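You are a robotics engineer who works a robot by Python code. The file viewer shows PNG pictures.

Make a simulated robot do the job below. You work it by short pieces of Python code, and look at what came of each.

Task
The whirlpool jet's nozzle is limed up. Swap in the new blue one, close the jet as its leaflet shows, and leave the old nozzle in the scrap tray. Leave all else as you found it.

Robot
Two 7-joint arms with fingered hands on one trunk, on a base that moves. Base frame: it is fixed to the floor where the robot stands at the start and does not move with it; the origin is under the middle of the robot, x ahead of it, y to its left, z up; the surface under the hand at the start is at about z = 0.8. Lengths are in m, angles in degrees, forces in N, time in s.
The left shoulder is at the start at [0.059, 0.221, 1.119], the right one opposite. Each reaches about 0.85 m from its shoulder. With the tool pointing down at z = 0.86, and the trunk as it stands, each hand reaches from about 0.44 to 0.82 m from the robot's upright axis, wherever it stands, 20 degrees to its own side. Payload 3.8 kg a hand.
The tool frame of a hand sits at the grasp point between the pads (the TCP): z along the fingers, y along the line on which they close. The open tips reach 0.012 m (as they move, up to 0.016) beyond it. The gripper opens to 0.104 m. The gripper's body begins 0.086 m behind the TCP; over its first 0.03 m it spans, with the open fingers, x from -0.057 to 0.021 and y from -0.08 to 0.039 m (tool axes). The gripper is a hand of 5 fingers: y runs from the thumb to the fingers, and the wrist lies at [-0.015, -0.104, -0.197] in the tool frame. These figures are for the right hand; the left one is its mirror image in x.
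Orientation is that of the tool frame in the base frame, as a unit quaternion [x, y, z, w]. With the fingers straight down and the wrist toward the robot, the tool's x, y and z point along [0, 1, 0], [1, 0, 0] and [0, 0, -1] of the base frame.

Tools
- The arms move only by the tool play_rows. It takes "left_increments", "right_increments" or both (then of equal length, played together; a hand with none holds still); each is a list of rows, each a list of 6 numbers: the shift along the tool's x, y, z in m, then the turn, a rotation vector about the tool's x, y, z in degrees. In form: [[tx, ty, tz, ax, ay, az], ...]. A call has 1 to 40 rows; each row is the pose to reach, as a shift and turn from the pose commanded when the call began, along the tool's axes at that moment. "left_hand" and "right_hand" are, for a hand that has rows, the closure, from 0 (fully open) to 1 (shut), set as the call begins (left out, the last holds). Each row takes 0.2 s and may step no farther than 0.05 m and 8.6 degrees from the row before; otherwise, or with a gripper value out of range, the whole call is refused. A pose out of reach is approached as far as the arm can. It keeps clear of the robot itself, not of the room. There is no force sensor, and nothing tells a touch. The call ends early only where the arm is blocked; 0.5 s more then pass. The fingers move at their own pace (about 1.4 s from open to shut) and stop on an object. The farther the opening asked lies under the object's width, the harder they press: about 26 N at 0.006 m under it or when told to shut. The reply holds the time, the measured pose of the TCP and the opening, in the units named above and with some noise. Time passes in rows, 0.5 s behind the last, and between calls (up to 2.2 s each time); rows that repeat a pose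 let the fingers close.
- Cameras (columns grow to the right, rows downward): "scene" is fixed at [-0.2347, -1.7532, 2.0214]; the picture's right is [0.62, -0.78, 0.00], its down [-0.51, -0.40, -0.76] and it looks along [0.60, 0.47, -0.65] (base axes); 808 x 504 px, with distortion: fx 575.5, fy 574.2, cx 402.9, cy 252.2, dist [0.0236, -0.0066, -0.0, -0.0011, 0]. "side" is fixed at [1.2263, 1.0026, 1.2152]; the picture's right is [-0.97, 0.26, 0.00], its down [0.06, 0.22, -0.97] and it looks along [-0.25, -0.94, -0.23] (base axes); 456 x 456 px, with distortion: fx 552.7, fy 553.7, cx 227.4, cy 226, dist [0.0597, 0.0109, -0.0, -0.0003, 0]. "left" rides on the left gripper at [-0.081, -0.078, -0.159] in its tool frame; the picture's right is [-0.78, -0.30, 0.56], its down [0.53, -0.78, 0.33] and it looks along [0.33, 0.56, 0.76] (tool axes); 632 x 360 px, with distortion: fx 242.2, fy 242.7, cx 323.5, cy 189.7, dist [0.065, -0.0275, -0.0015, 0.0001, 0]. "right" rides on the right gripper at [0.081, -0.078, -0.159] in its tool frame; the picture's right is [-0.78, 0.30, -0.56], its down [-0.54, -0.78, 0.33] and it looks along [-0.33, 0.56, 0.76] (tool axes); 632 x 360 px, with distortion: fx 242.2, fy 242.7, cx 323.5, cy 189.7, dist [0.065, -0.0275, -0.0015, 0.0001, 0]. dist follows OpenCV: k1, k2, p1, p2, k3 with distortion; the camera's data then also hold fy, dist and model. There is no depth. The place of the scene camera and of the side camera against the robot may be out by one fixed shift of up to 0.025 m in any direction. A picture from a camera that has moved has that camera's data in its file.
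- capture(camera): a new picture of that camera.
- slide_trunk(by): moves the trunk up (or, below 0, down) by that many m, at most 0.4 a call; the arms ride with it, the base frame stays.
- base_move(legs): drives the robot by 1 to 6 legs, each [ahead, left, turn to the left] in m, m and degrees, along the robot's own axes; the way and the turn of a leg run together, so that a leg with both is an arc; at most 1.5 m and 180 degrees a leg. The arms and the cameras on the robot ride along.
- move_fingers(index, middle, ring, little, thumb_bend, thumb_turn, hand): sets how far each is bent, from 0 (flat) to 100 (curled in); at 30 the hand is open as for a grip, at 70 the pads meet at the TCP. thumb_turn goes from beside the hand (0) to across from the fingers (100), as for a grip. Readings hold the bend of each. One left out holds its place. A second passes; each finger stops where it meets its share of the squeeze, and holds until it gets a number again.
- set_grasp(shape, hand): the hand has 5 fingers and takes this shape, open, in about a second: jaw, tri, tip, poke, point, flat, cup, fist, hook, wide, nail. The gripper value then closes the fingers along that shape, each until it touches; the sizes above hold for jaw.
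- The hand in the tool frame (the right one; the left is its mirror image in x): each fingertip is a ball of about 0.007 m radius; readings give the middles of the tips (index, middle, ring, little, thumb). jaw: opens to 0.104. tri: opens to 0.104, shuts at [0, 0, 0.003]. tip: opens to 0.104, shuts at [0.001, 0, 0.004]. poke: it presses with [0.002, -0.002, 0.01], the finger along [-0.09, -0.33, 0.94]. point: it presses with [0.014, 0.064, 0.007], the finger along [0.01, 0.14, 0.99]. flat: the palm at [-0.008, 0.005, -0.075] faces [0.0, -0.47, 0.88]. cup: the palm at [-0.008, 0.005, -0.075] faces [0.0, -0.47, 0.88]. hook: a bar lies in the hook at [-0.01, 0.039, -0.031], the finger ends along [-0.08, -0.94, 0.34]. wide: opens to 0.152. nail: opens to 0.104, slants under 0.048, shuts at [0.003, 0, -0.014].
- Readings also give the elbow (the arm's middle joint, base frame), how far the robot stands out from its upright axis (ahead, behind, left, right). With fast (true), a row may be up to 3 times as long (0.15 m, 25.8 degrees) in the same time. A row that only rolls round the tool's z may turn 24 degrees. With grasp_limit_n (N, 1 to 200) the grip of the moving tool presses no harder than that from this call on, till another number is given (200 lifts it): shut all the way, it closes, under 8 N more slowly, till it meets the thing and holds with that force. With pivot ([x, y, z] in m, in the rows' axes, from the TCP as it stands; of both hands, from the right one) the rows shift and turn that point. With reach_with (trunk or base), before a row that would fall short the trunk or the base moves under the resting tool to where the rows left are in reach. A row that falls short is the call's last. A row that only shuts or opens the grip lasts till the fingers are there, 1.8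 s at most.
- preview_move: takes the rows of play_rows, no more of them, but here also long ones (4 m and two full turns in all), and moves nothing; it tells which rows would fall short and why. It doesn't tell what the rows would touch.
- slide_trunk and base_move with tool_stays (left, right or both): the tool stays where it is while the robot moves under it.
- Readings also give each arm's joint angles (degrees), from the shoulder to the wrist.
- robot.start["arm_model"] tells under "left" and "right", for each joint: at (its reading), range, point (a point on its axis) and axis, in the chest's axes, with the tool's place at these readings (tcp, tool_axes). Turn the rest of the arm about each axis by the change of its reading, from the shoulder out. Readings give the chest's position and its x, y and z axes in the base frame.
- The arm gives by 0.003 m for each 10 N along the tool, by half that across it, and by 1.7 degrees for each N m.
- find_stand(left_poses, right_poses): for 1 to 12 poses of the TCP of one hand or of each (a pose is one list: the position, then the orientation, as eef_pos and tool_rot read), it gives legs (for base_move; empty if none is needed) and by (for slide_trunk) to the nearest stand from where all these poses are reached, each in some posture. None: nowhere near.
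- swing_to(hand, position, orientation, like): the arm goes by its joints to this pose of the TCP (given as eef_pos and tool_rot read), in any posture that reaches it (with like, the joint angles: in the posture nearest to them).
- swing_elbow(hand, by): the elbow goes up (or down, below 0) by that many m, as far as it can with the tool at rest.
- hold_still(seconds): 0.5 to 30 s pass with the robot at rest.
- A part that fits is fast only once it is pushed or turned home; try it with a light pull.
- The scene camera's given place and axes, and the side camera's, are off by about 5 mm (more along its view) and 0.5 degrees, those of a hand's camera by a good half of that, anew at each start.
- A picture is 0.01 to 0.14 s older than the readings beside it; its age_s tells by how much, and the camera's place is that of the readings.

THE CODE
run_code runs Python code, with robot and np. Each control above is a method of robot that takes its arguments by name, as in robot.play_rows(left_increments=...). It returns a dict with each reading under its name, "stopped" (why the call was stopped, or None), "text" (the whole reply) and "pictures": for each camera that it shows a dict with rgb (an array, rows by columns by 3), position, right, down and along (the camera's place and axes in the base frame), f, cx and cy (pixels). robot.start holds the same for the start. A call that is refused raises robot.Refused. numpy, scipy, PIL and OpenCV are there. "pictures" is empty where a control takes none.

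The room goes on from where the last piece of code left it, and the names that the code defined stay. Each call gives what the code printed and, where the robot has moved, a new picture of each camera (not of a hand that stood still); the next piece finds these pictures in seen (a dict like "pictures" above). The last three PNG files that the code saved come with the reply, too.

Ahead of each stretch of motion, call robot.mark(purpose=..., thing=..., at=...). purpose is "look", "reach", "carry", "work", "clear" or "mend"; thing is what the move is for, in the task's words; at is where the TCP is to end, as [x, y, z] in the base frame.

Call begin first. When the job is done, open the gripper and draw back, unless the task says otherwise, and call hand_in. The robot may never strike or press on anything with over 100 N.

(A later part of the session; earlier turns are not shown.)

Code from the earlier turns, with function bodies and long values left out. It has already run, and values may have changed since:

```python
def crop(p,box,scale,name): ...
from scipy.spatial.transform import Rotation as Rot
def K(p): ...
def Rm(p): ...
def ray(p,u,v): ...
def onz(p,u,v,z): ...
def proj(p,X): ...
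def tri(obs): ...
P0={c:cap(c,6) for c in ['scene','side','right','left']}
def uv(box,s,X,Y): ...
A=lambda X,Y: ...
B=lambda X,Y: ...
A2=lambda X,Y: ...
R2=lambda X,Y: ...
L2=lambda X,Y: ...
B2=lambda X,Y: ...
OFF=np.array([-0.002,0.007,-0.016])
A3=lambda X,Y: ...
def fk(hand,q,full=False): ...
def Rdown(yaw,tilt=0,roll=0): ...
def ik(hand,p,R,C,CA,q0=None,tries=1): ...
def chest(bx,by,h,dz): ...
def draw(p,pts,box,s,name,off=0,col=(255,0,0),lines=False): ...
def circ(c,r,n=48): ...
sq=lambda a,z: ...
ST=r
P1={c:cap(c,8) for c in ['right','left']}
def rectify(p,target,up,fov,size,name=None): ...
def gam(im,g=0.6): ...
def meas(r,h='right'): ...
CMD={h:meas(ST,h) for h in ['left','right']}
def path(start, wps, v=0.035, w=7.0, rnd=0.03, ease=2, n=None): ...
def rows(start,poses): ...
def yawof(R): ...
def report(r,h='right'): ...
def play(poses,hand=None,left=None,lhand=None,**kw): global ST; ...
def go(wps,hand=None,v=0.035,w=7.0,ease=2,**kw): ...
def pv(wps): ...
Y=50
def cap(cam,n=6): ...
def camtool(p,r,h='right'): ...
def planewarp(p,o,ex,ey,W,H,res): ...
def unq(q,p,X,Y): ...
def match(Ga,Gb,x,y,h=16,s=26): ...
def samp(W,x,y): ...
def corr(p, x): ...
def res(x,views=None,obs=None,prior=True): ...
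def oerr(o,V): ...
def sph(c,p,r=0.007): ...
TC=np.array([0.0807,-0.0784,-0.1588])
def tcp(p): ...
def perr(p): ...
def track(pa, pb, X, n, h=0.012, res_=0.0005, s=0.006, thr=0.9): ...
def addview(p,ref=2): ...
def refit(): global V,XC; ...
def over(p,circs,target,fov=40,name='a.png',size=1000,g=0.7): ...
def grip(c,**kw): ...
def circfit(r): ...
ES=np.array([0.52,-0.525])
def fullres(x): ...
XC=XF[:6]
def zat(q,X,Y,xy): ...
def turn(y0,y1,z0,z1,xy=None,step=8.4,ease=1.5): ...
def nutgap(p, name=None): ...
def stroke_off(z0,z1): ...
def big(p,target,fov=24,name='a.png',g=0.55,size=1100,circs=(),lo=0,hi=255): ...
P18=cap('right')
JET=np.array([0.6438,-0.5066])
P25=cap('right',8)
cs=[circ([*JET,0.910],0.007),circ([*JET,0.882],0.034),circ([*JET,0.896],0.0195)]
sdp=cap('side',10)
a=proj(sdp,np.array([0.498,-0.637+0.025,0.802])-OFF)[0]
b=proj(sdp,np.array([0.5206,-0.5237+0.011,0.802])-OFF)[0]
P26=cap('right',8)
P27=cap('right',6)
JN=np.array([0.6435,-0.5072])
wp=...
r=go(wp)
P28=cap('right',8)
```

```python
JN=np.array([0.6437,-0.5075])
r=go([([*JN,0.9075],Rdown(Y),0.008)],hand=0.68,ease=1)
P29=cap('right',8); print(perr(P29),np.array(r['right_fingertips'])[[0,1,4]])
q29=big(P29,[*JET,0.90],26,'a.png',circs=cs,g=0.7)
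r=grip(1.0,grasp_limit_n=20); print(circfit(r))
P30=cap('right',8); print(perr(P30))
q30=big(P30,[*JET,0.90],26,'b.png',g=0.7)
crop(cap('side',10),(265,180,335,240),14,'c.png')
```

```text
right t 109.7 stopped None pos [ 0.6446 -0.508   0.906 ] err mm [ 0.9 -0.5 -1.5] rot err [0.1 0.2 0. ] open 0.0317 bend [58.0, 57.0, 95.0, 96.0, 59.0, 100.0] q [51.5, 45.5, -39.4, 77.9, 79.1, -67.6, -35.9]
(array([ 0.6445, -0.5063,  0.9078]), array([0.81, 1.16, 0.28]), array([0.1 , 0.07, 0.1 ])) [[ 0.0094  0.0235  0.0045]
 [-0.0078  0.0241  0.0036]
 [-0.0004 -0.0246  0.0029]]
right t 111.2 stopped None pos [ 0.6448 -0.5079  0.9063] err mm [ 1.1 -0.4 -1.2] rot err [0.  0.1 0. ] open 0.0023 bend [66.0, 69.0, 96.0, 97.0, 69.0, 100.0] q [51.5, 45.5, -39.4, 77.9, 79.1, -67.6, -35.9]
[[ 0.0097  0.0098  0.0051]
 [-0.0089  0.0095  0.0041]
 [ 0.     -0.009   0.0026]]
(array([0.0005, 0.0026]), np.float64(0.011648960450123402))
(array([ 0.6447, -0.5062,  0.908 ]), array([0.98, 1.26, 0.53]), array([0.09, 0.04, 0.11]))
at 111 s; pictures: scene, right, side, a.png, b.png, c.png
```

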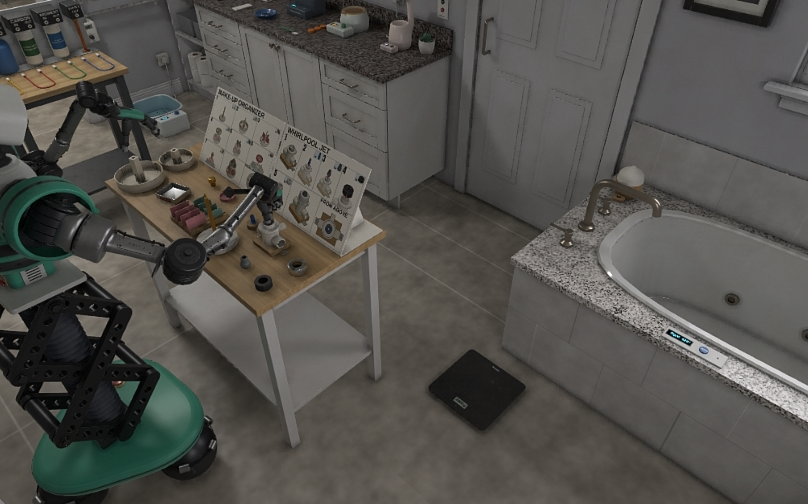

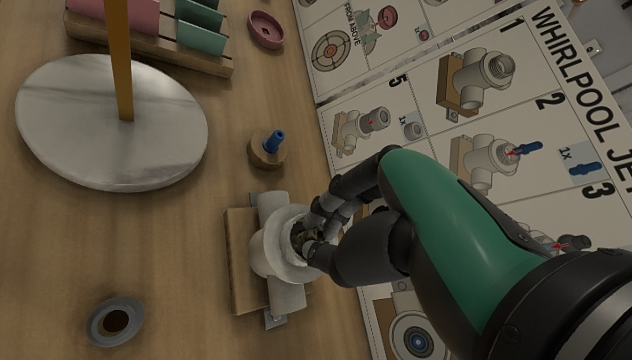

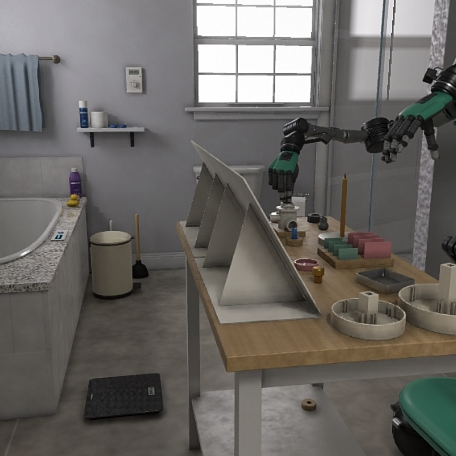

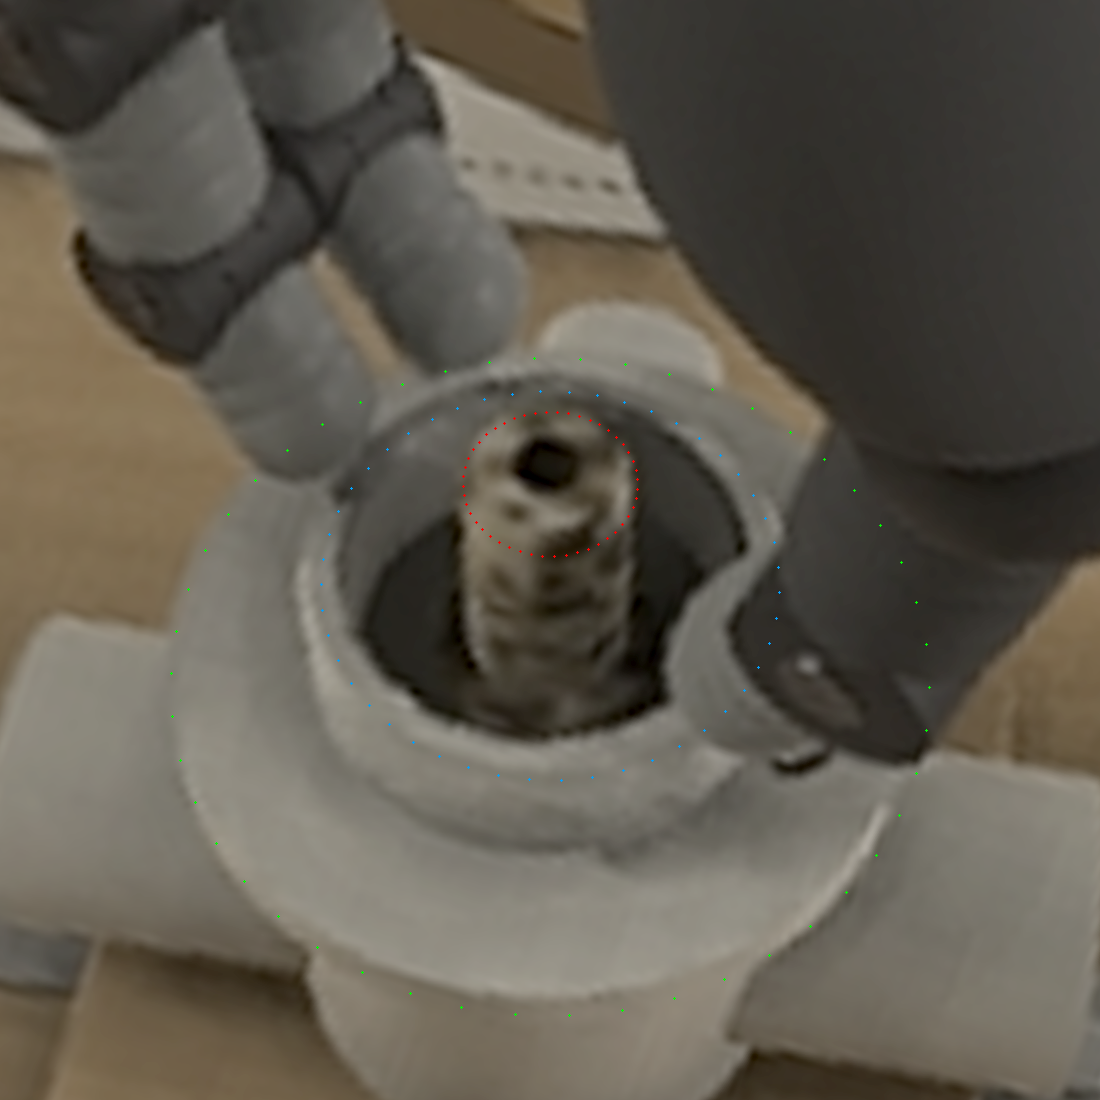

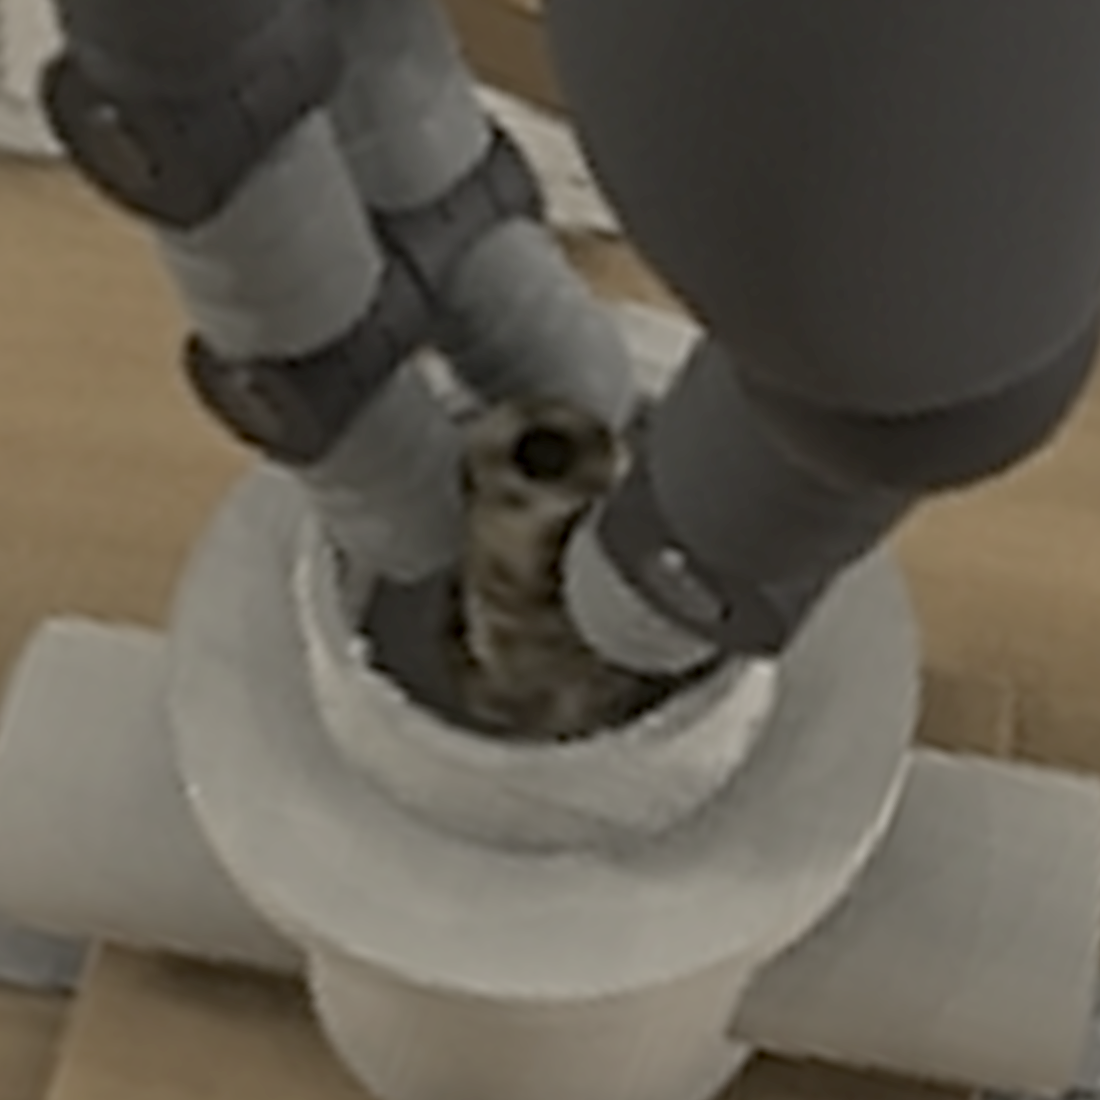

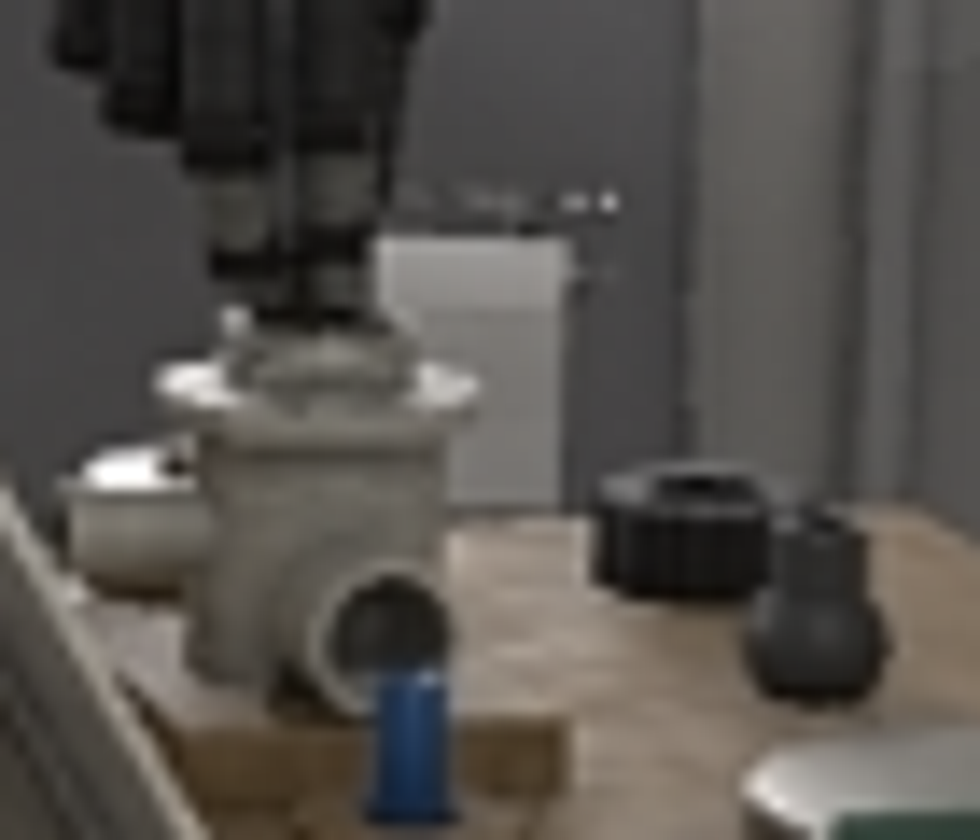

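```python
robot.mark(purpose='work',thing='old nozzle',at=[*JN,0.92])
r=go([([*JN,0.92],Rdown(Y),0.005)],ease=1); print(np.array(r['right_fingertips'])[[0,1,4]],circfit(r))
P31=cap('right',8); print(perr(P31))
q31=big(P31,[*JET,0.90],26,'b.png',g=0.7)
crop(cap('side',10),(265,180,335,240),14,'c.png')
```

```text
right t 112.5 stopped None pos [ 0.6446 -0.507   0.92  ] err mm [ 0.9  0.5 -0. ] rot err [0.1 0.1 0. ] open 0.003 bend [66.0, 70.0, 100.0, 100.0, 69.0, 100.0] q [52.6, 45.7, -39.1, 78.6, 79.2, -69.1, -34.9]
[[ 0.0086  0.0116  0.0051]
 [-0.0091  0.0076  0.0029]
 [ 0.     -0.009   0.0026]] (array([0.0013, 0.0025]), np.float64(0.011611167351966456))
(array([ 0.6438, -0.5067,  0.9213]), array([0.08, 0.78, 1.29]), array([0.13, 0.12, 0.08]))
at 112 s; pictures: scene, right, side, b.png, c.png
```

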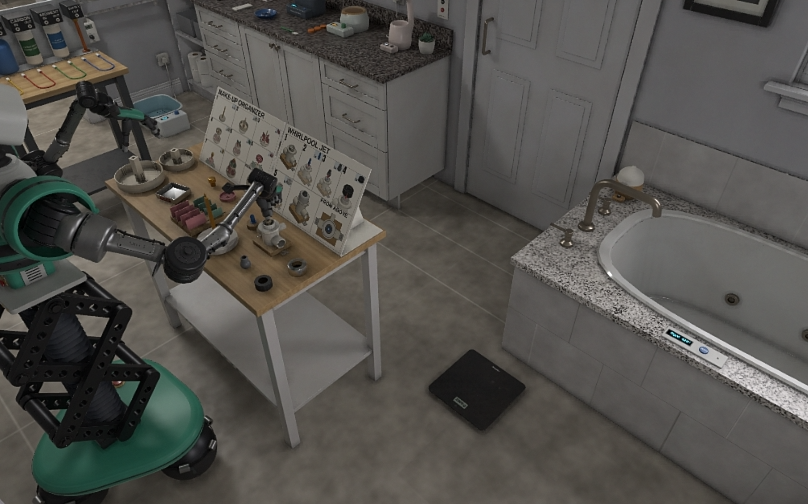

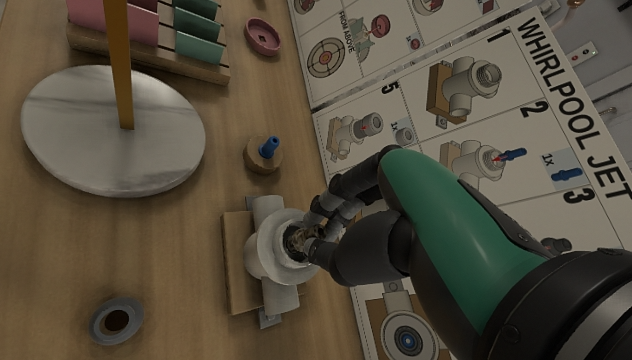

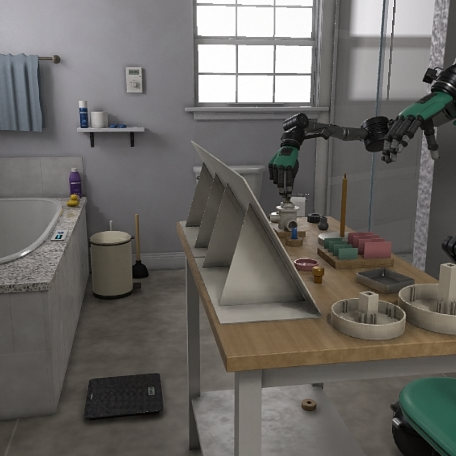

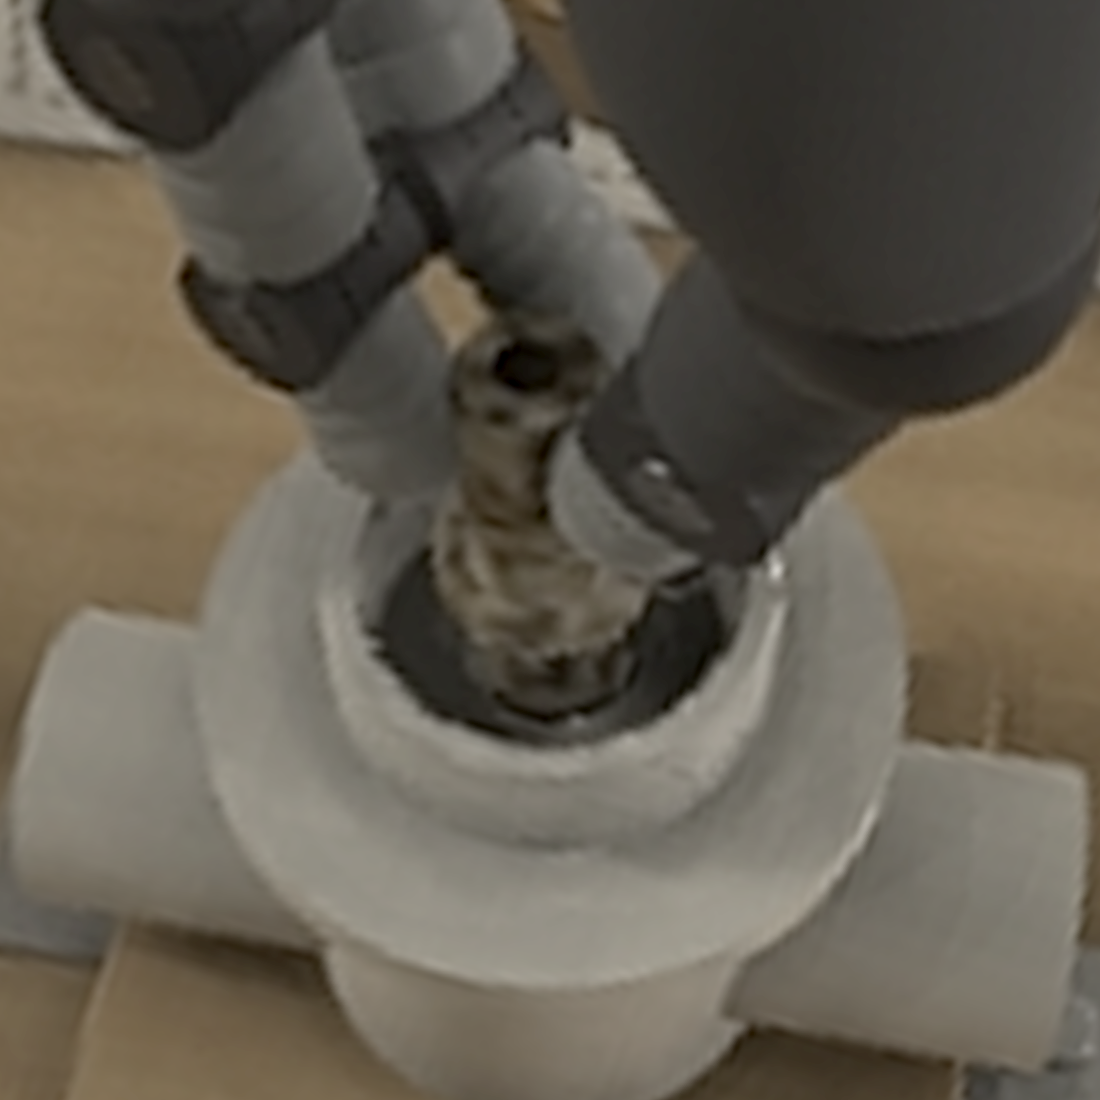

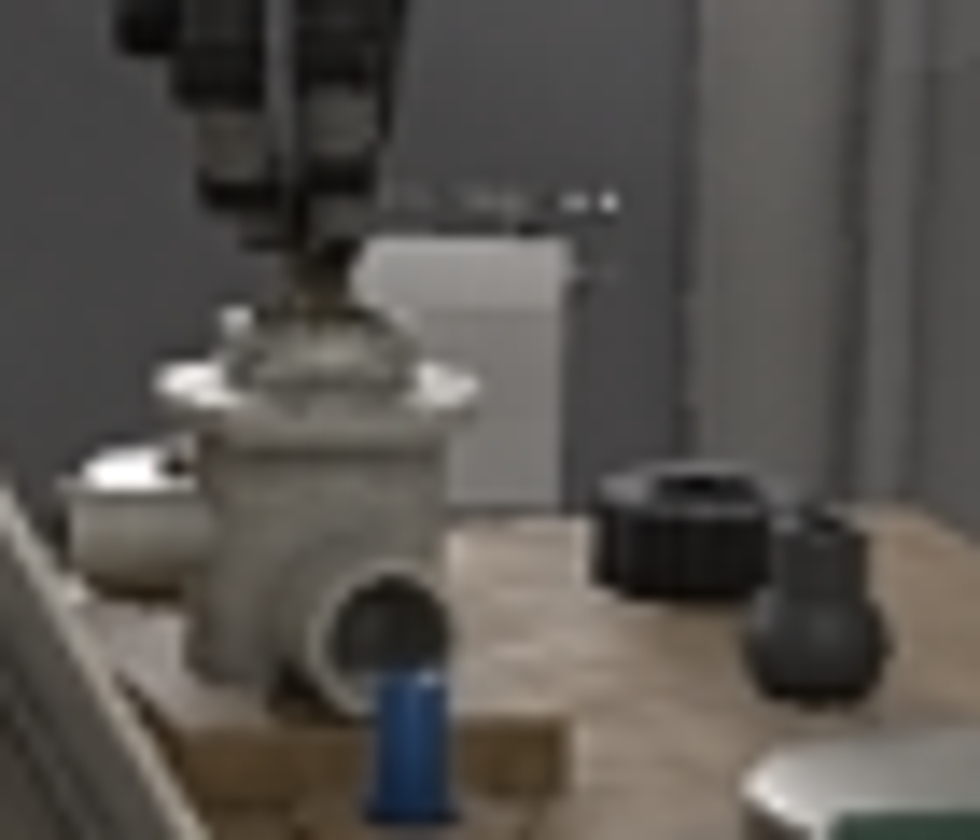

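```python
robot.mark(purpose='carry',thing='old nozzle',at=[0.606,-0.01,0.85])
r=go([([*JN,0.935],Rdown(Y),0.008),([*JN,0.97],Rdown(Y),0.018)],ease=1,grasp_limit_n=12); print(np.array(r['right_fingertips'])[[0,1,4]],circfit(r))
P32=cap('right',8); print(perr(P32))
q32=big(P32,[*JET,0.925],30,'b.png',g=0.7)
crop(cap('side',10),(265,165,335,225),14,'c.png')
```

```text
right t 114.1 stopped None pos [ 0.6452 -0.5082  0.9704] err mm [ 1.5 -0.7  0.4] rot err [0.1 0.1 0. ] open 0.0021 bend [66.0, 69.0, 100.0, 100.0, 70.0, 100.0] q [57.7, 47.2, -39.4, 80.6, 80.8, -73.6, -31.7]
[[ 0.0107  0.0101  0.0049]
 [-0.0083  0.0083  0.0034]
 [ 0.     -0.009   0.0026]] (array([0.0018, 0.0025]), np.float64(0.011665246592565032))
(array([ 0.6449, -0.5077,  0.9706]), array([ 1.21, -0.21,  0.6 ]), array([0.06, 0.11, 0.03]))
at 114 s; pictures: scene, right, side, b.png, c.png
```

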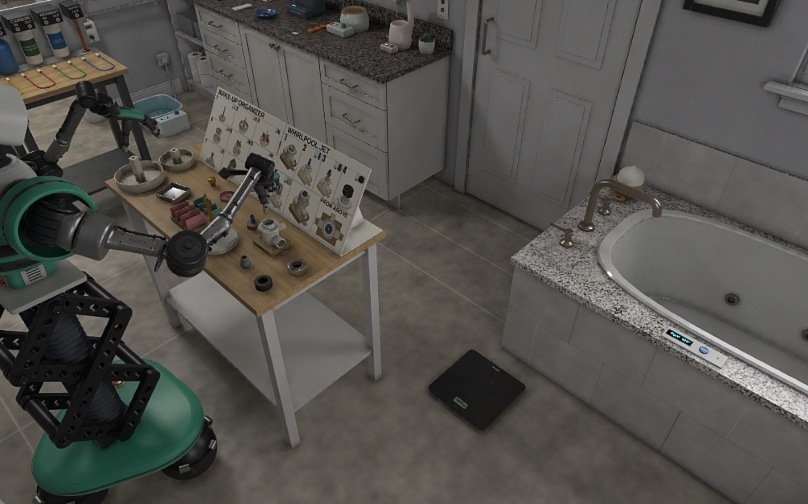

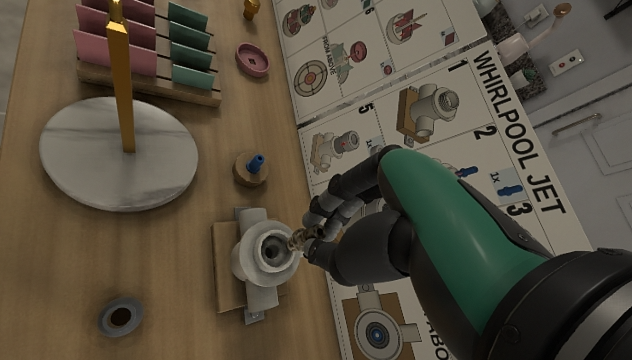

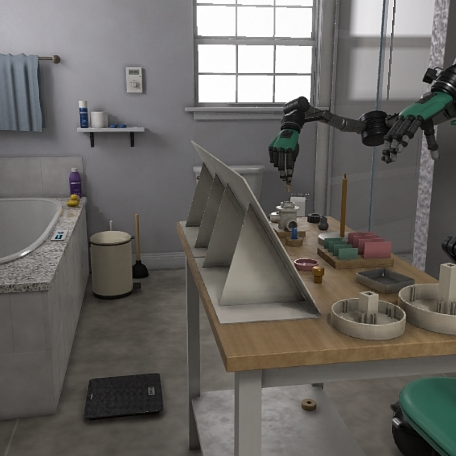

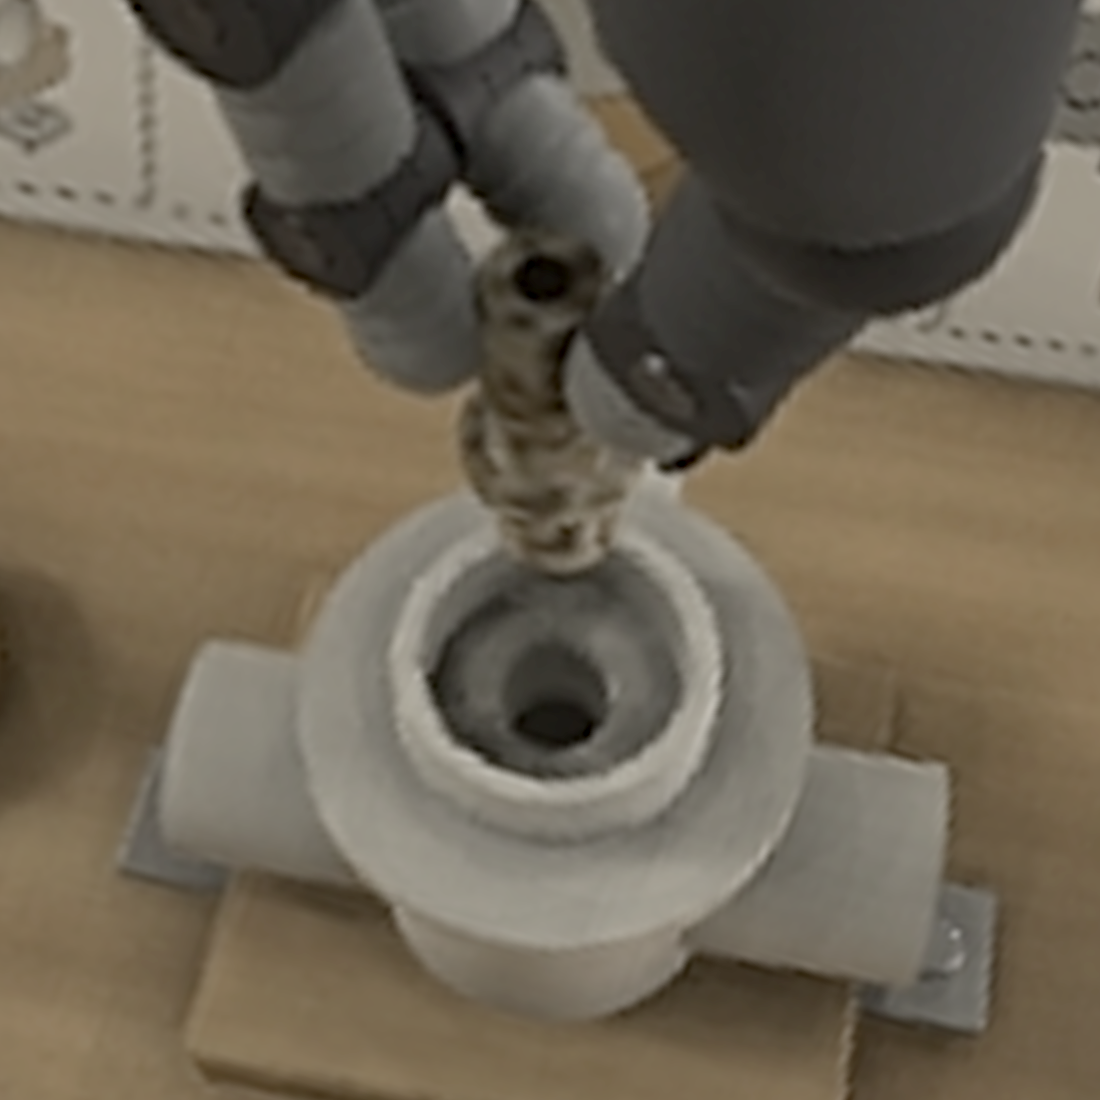

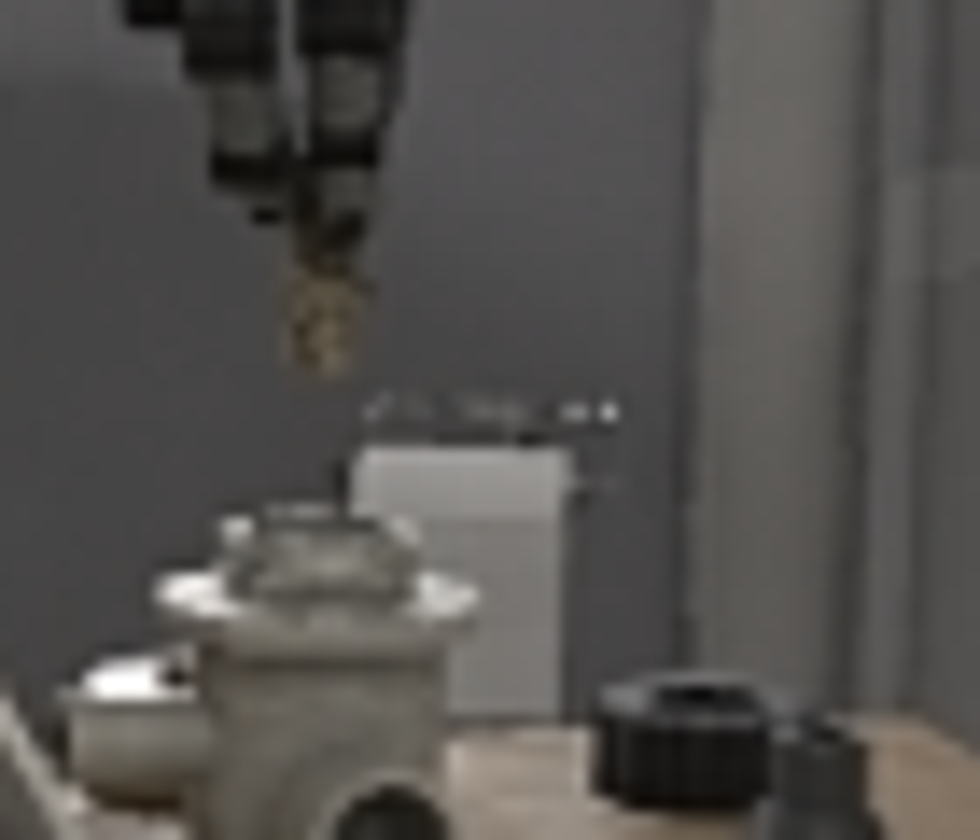

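```python
POLE=np.array([0.539,-0.357,0.997])
print('pole top check',tri([(corr(P32,XC),116,3),(corr(P1['right'],XC),187,160),(corr(P18,XC),281,3)]))
Vs=[corr(P0['right'],XC),corr(P18,XC)]
for nm,(X,Y_) in {'FL':(188,143),'FR':(441,273),'NR':(375,422),'NL':(83,280)}.items(): print(nm,onz(Vs[0],*uv((100,20),4,X,Y_),0.823))
def segd(a,b,c,d,n=30):
    s=np.linspace(0,1,n)[:,None]; A_=a+(b-a)*s; B_=c+(d-c)*s; return np.linalg.norm(A_[:,None]-B_[None],axis=2).min()
def clear(p,R,q0=None,hand='right'):
    C=np.array(ST['chest position']); CA=np.array(ST['chest axes']).T
    q,e=ik(hand,p,R,C,CA,q0=q0 if q0 is not None else ST[hand+'_joint angles']); el=C+CA@fk(hand,q,True)[2][3]
    wr=p+R@[-0.015,-0.104,-0.197]; cam=p+R@TC; p0=np.array([*POLE[:2],0.8])
    return q.round(0),round(e,2),'elbow',el.round(2),'pole: forearm',round(segd(wr,el,p0,POLE),3),'hand',round(segd(p,wr,p0,POLE),3),'cam',round(segd(cam,wr,p0,POLE),3)
TRC=np.array([0.609,-0.012]); la=np.array([-0.21,0.977,0])
def Rlean(yaw,a): return Rot.from_rotvec(np.cross([0,0,1.],-la)*np.radians(a)).as_matrix()@Rdown(yaw)
for yaw in (40,55,70):
    for a in (0,24): print(yaw,a,clear(np.array([*TRC,0.847]),Rlean(yaw,a)))
print(CMD['left'][0],ST['left_eef_pos'])
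```

```text
pole top check (array([ 0.5396, -0.3591,  0.9961]), [0.0009, 0.0011, 0.0013])
FL [0.6357 0.0398 0.823 ]
FR [ 0.6573 -0.0464  0.823 ]
NR [ 0.5782 -0.0662  0.823 ]
NL [0.562  0.0243 0.823 ]
40 0 (array([ 73., -20., -84.,  37.,  52., -46.,  24.]), np.float64(0.0), 'elbow', array([ 0.34, -0.35,  1.11]), 'pole: forearm', np.float64(0.184), 'hand', np.float64(0.271), 'cam', np.float64(0.271))
40 24 (array([ 66.,  -6., -80.,  49.,  67., -29.,  17.]), np.float64(0.0), 'elbow', array([ 0.35, -0.41,  1.07]), 'pole: forearm', np.float64(0.118), 'hand', np.float64(0.194), 'cam', np.float64(0.194))
55 0 (array([ 73., -21., -82.,  29.,  70., -43.,  -5.]), np.float64(0.0), 'elbow', array([ 0.34, -0.34,  1.11]), 'pole: forearm', np.float64(0.179), 'hand', np.float64(0.257), 'cam', np.float64(0.257))
55 24 (array([ 65.,  -9., -74.,  40.,  91., -32., -24.]), np.float64(0.0), 'elbow', array([ 0.34, -0.4 ,  1.07]), 'pole: forearm', np.float64(0.109), 'hand', np.float64(0.184), 'cam', np.float64(0.184))
70 0 (array([ 77., -23., -90.,  22.,  97., -43., -34.]), np.float64(0.71), 'elbow', array([ 0.34, -0.33,  1.12]), 'pole: forearm', np.float64(0.176), 'hand', np.float64(0.251), 'cam', np.float64(0.251))
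70 24 (array([ 67., -20., -60.,  17., 105., -44., -64.]), np.float64(0.0), 'elbow', array([ 0.34, -0.35,  1.09]), 'pole: forearm', np.float64(0.119), 'hand', np.float64(0.183), 'cam', np.float64(0.183))
[ 0.5366 -0.0621  1.0717] [0.5373, -0.0606, 1.0708]
at 114 s; pictures: none, as the robot has not moved
```

```python
CMD['left']=meas(ST,'left')
TRC=np.array([0.608,-0.013])
wp=[([0.665,-0.36,0.985],Rdown(48),0.04),([0.64,-0.15,0.975],Rdown(42),0.04),([*TRC,0.925],Rlean(40,10),0.035),([*TRC,0.89],Rlean(40,20),0.02)]
ps=path(CMD['right'],wp)
ls=path(CMD['left'],[([0.50,0.19,1.07],Rdown(25),0.04)]); ls=ls+[ls[-1]]*(len(ps)-len(ls))
print(len(ps)); print(robot.preview_move(right_increments=rows(CMD['right'],ps),left_increments=rows(CMD['left'],ls))['text'][:700])
q=None
for p,R in ps[::2]:
    o=clear(p,R,q); q=o[0]; print(p.round(2),o[1:])
```

```text
18
every row is in reach
left fingertips at the last pose, as now bent (base frame): [[0.554, 0.209, 1.068], [0.548, 0.225, 1.067], [0.542, 0.241, 1.071], [0.533, 0.253, 1.09], [0.446, 0.165, 1.069]]
right fingertips at the last pose, as now bent (base frame): [[0.612, 0.003, 0.89], [0.623, -0.013, 0.885], [0.628, -0.055, 0.943], [0.634, -0.067, 0.943], [0.603, -0.018, 0.885]]
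[ 0.65 -0.5   0.97] (np.float64(0.0), 'elbow', array([ 0.28, -0.68,  1.11]), 'pole: forearm', np.float64(0.291), 'hand', np.float64(0.176), 'cam', np.float64(0.199))
[ 0.65 -0.43  0.98] (np.float64(0.0), 'elbow', array([ 0.3 , -0.67,  1.13]), 'pole: forearm', np.float64(0.249), 'hand', np.float64(0.138), 'cam', np.float64(0.162))
[ 0.66 -0.36  0.98] (np.float64(0.0), 'elbow', array([ 0.33, -0.63,  1.13]), 'pole: forearm', np.float64(0.212), 'hand', np.float64(0.116), 'cam', np.float64(0.146))
[ 0.66 -0.28  0.98] (np.float64(0.0), 'elbow', array([ 0.36, -0.6 ,  1.15]), 'pole: forearm', np.float64(0.184), 'hand', np.float64(0.117), 'cam', np.float64(0.16))
[ 0.65 -0.21  0.98] (np.float64(0.0), 'elbow', array([ 0.37, -0.55,  1.14]), 'pole: forearm', np.float64(0.17), 'hand', np.float64(0.152), 'cam', np.float64(0.192))
[ 0.64 -0.14  0.97] (np.float64(0.0), 'elbow', array([ 0.38, -0.49,  1.15]), 'pole: forearm', np.float64(0.17), 'hand', np.float64(0.199), 'cam', np.float64(0.217))
[ 0.62 -0.08  0.95] (np.float64(0.0), 'elbow', array([ 0.38, -0.45,  1.13]), 'pole: forearm', np.float64(0.163), 'hand', np.float64(0.229), 'cam', np.float64(0.232))
[ 0.61 -0.02  0.93] (np.float64(0.0), 'elbow', array([ 0.37, -0.41,  1.12]), 'pole: forearm', np.float64(0.164), 'hand', np.float64(0.248), 'cam', np.float64(0.248))
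[ 0.61 -0.01  0.89] (np.float64(0.0), 'elbow', array([ 0.36, -0.42,  1.1 ]), 'pole: forearm', np.float64(0.137), 'hand', np.float64(0.218), 'cam', np.float64(0.218))
at 114 s; pictures: scene, side
```

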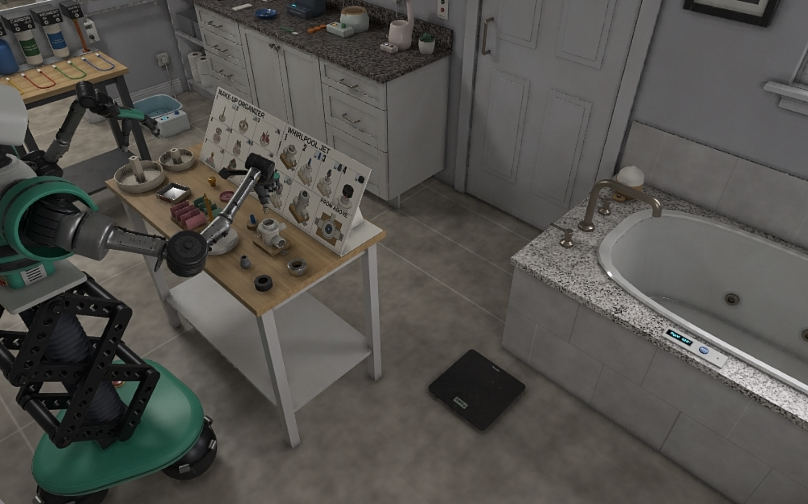

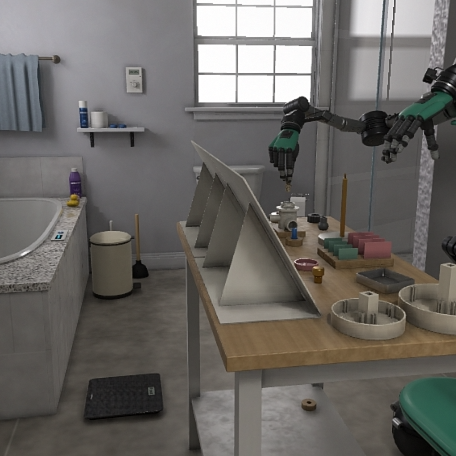

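```python
robot.mark(purpose='carry',thing='old nozzle',at=[*TRC,0.847])
r=play(ps,left=ls); print(r['right_elbow'],circfit(r))
P33=cap('right',8); print(perr(P33))
trs=np.array([[0.6357,0.0398,0.823],[0.6573,-0.0464,0.823],[0.5782,-0.0662,0.823],[0.562,0.0243,0.823]])
big(P33,[*TRC,0.83],44,'b.png',g=0.7,circs=[trs,[[*TRC,0.804]]])
crop(cap('side',10),(310,190,440,310),8,'c.png')
```

```text
right t 118.5 stopped None pos [ 0.609  -0.0126  0.8894] err mm [ 1.   0.4 -0.6] rot err [-0.1  0.1 -0.1] open 0.0034 bend [66.0, 69.0, 100.0, 100.0, 69.0, 100.0] q [72.0, -4.7, -81.9, 55.2, 62.9, -36.1, 27.0]
left t 118.5 stopped None pos [0.4993 0.1911 1.0705] err mm [-0.7  1.1  0.5] rot err [-0.1 -0.2 -0.1] open 0.1036 bend [30.0, 30.0, 30.0, 30.0, 30.0, 97.0] q [11.6, 61.5, 20.8, 119.7, 49.3, -98.1, 35.8]
[0.3608, -0.4219, 1.0977] (array([0.0004, 0.0022]), np.float64(0.012103471903468674))
(array([ 0.6082, -0.0141,  0.8914]), array([ 0.18, -1.12,  1.43]), array([-0.12, -0.01, -0.09]))
at 119 s; pictures: scene, right, left, side, b.png, c.png
```

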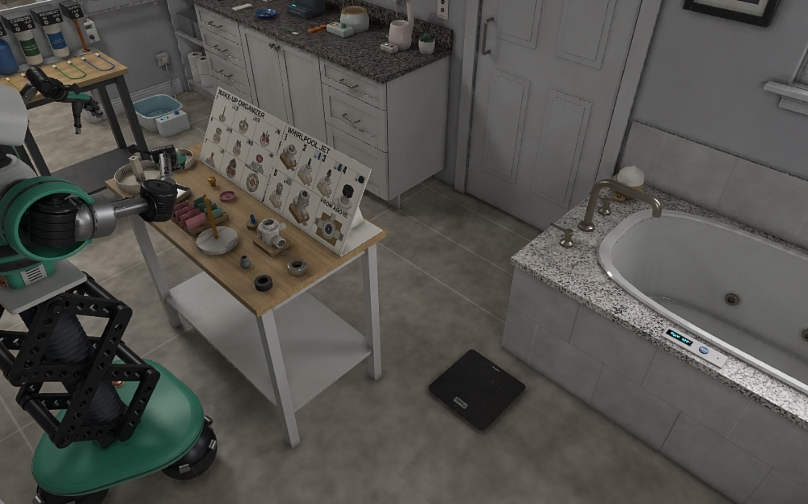

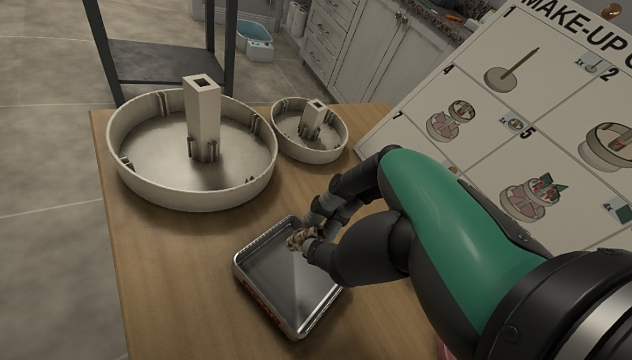

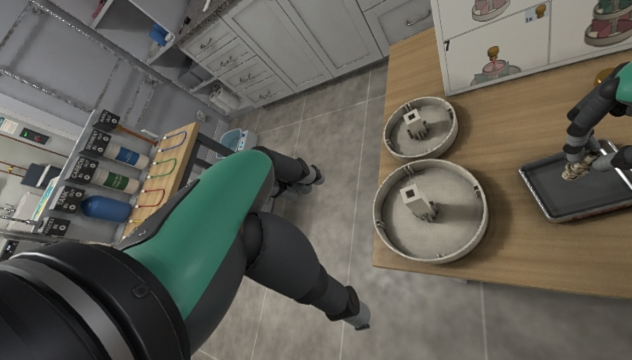

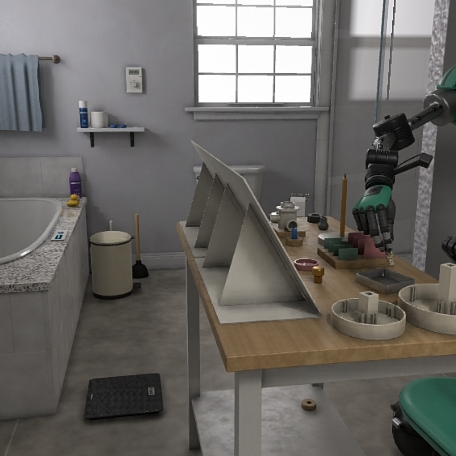

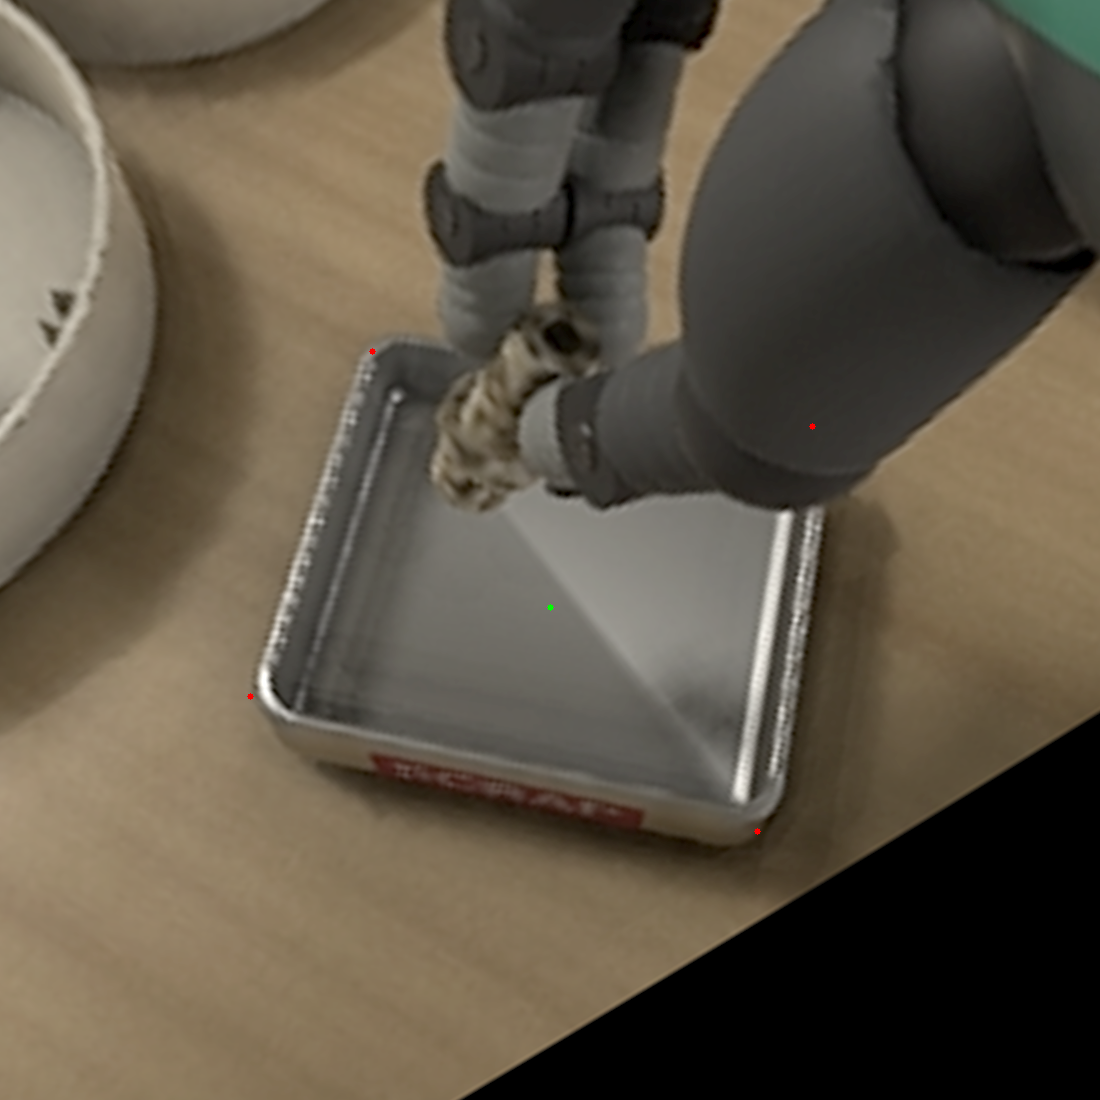

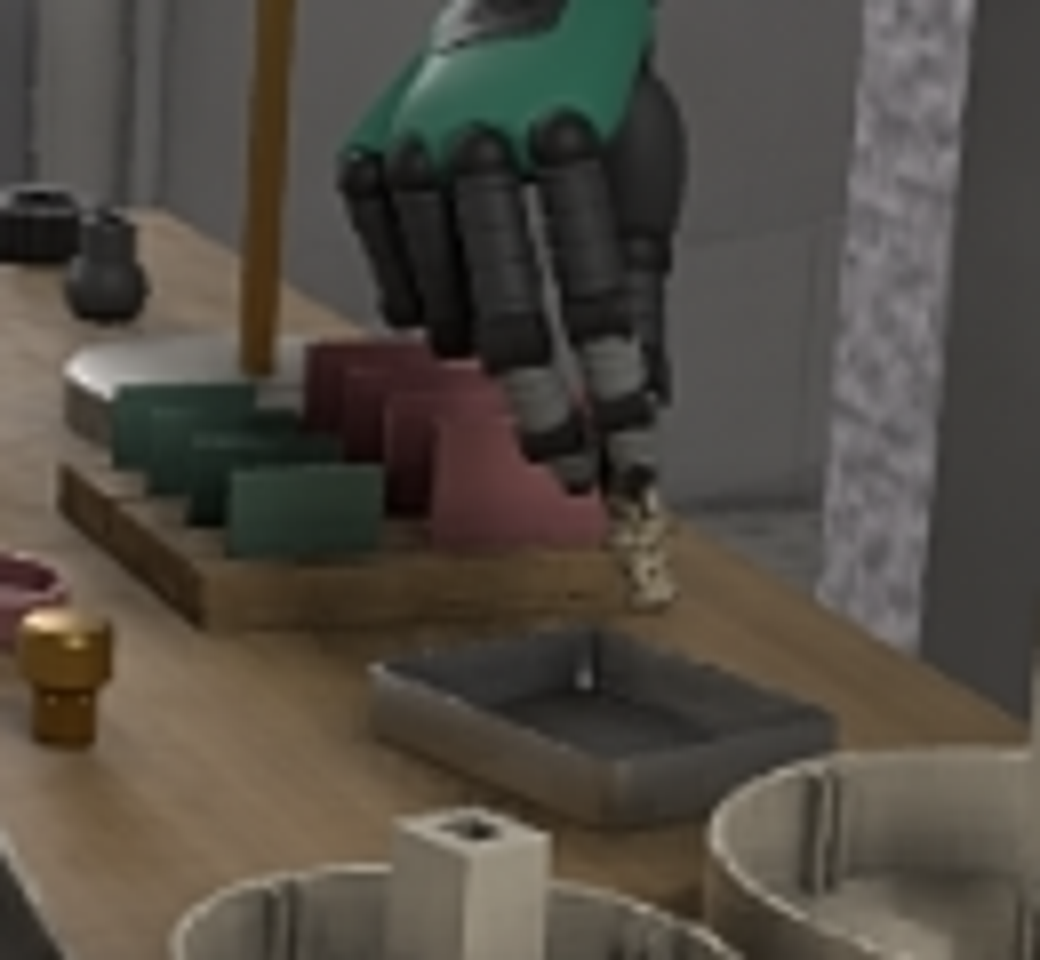

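```python
TRC=np.array([0.610,-0.013])
robot.mark(purpose='carry',thing='old nozzle',at=[*TRC,0.8455])
r=go([([*TRC,0.8455],Rlean(40,24),0.014)],ease=1); print(r['right_elbow'])
P34=cap('right',4); big(P34,[*TRC,0.82],44,'a.png',g=0.7)
robot.mark(purpose='clear',thing='old nozzle',at=[*TRC,0.8455])
r=grip(0.6)
P35=cap('right',4); big(P35,[*TRC,0.82],44,'b.png',g=0.7)
crop(cap('left',4),(500,100,632,240),7,'c.png')
```

```text
right t 119.9 stopped None pos [ 0.6107 -0.0139  0.8454] err mm [ 0.7 -0.9 -0.1] rot err [-0.1 -0.  -0. ] open 0.0034 bend [66.0, 69.0, 100.0, 100.0, 69.0, 100.0] q [68.3, -6.3, -84.4, 47.6, 72.4, -27.0, 17.5]
[0.3546, -0.4125, 1.079]
right t 121.8 stopped None pos [ 0.6109 -0.0141  0.8455] err mm [ 0.9 -1.1  0. ] rot err [-0.3  0.2 -0.1] open 0.0416 bend [54.0, 54.0, 96.0, 96.0, 54.0, 100.0] q [68.3, -6.3, -84.4, 47.7, 72.2, -27.0, 17.7]
[[ 0.008   0.0282  0.0043]
 [-0.0093  0.0272  0.004 ]
 [ 0.0001 -0.0289  0.0031]]
at 122 s; pictures: scene, right, side, a.png, b.png, c.png
```

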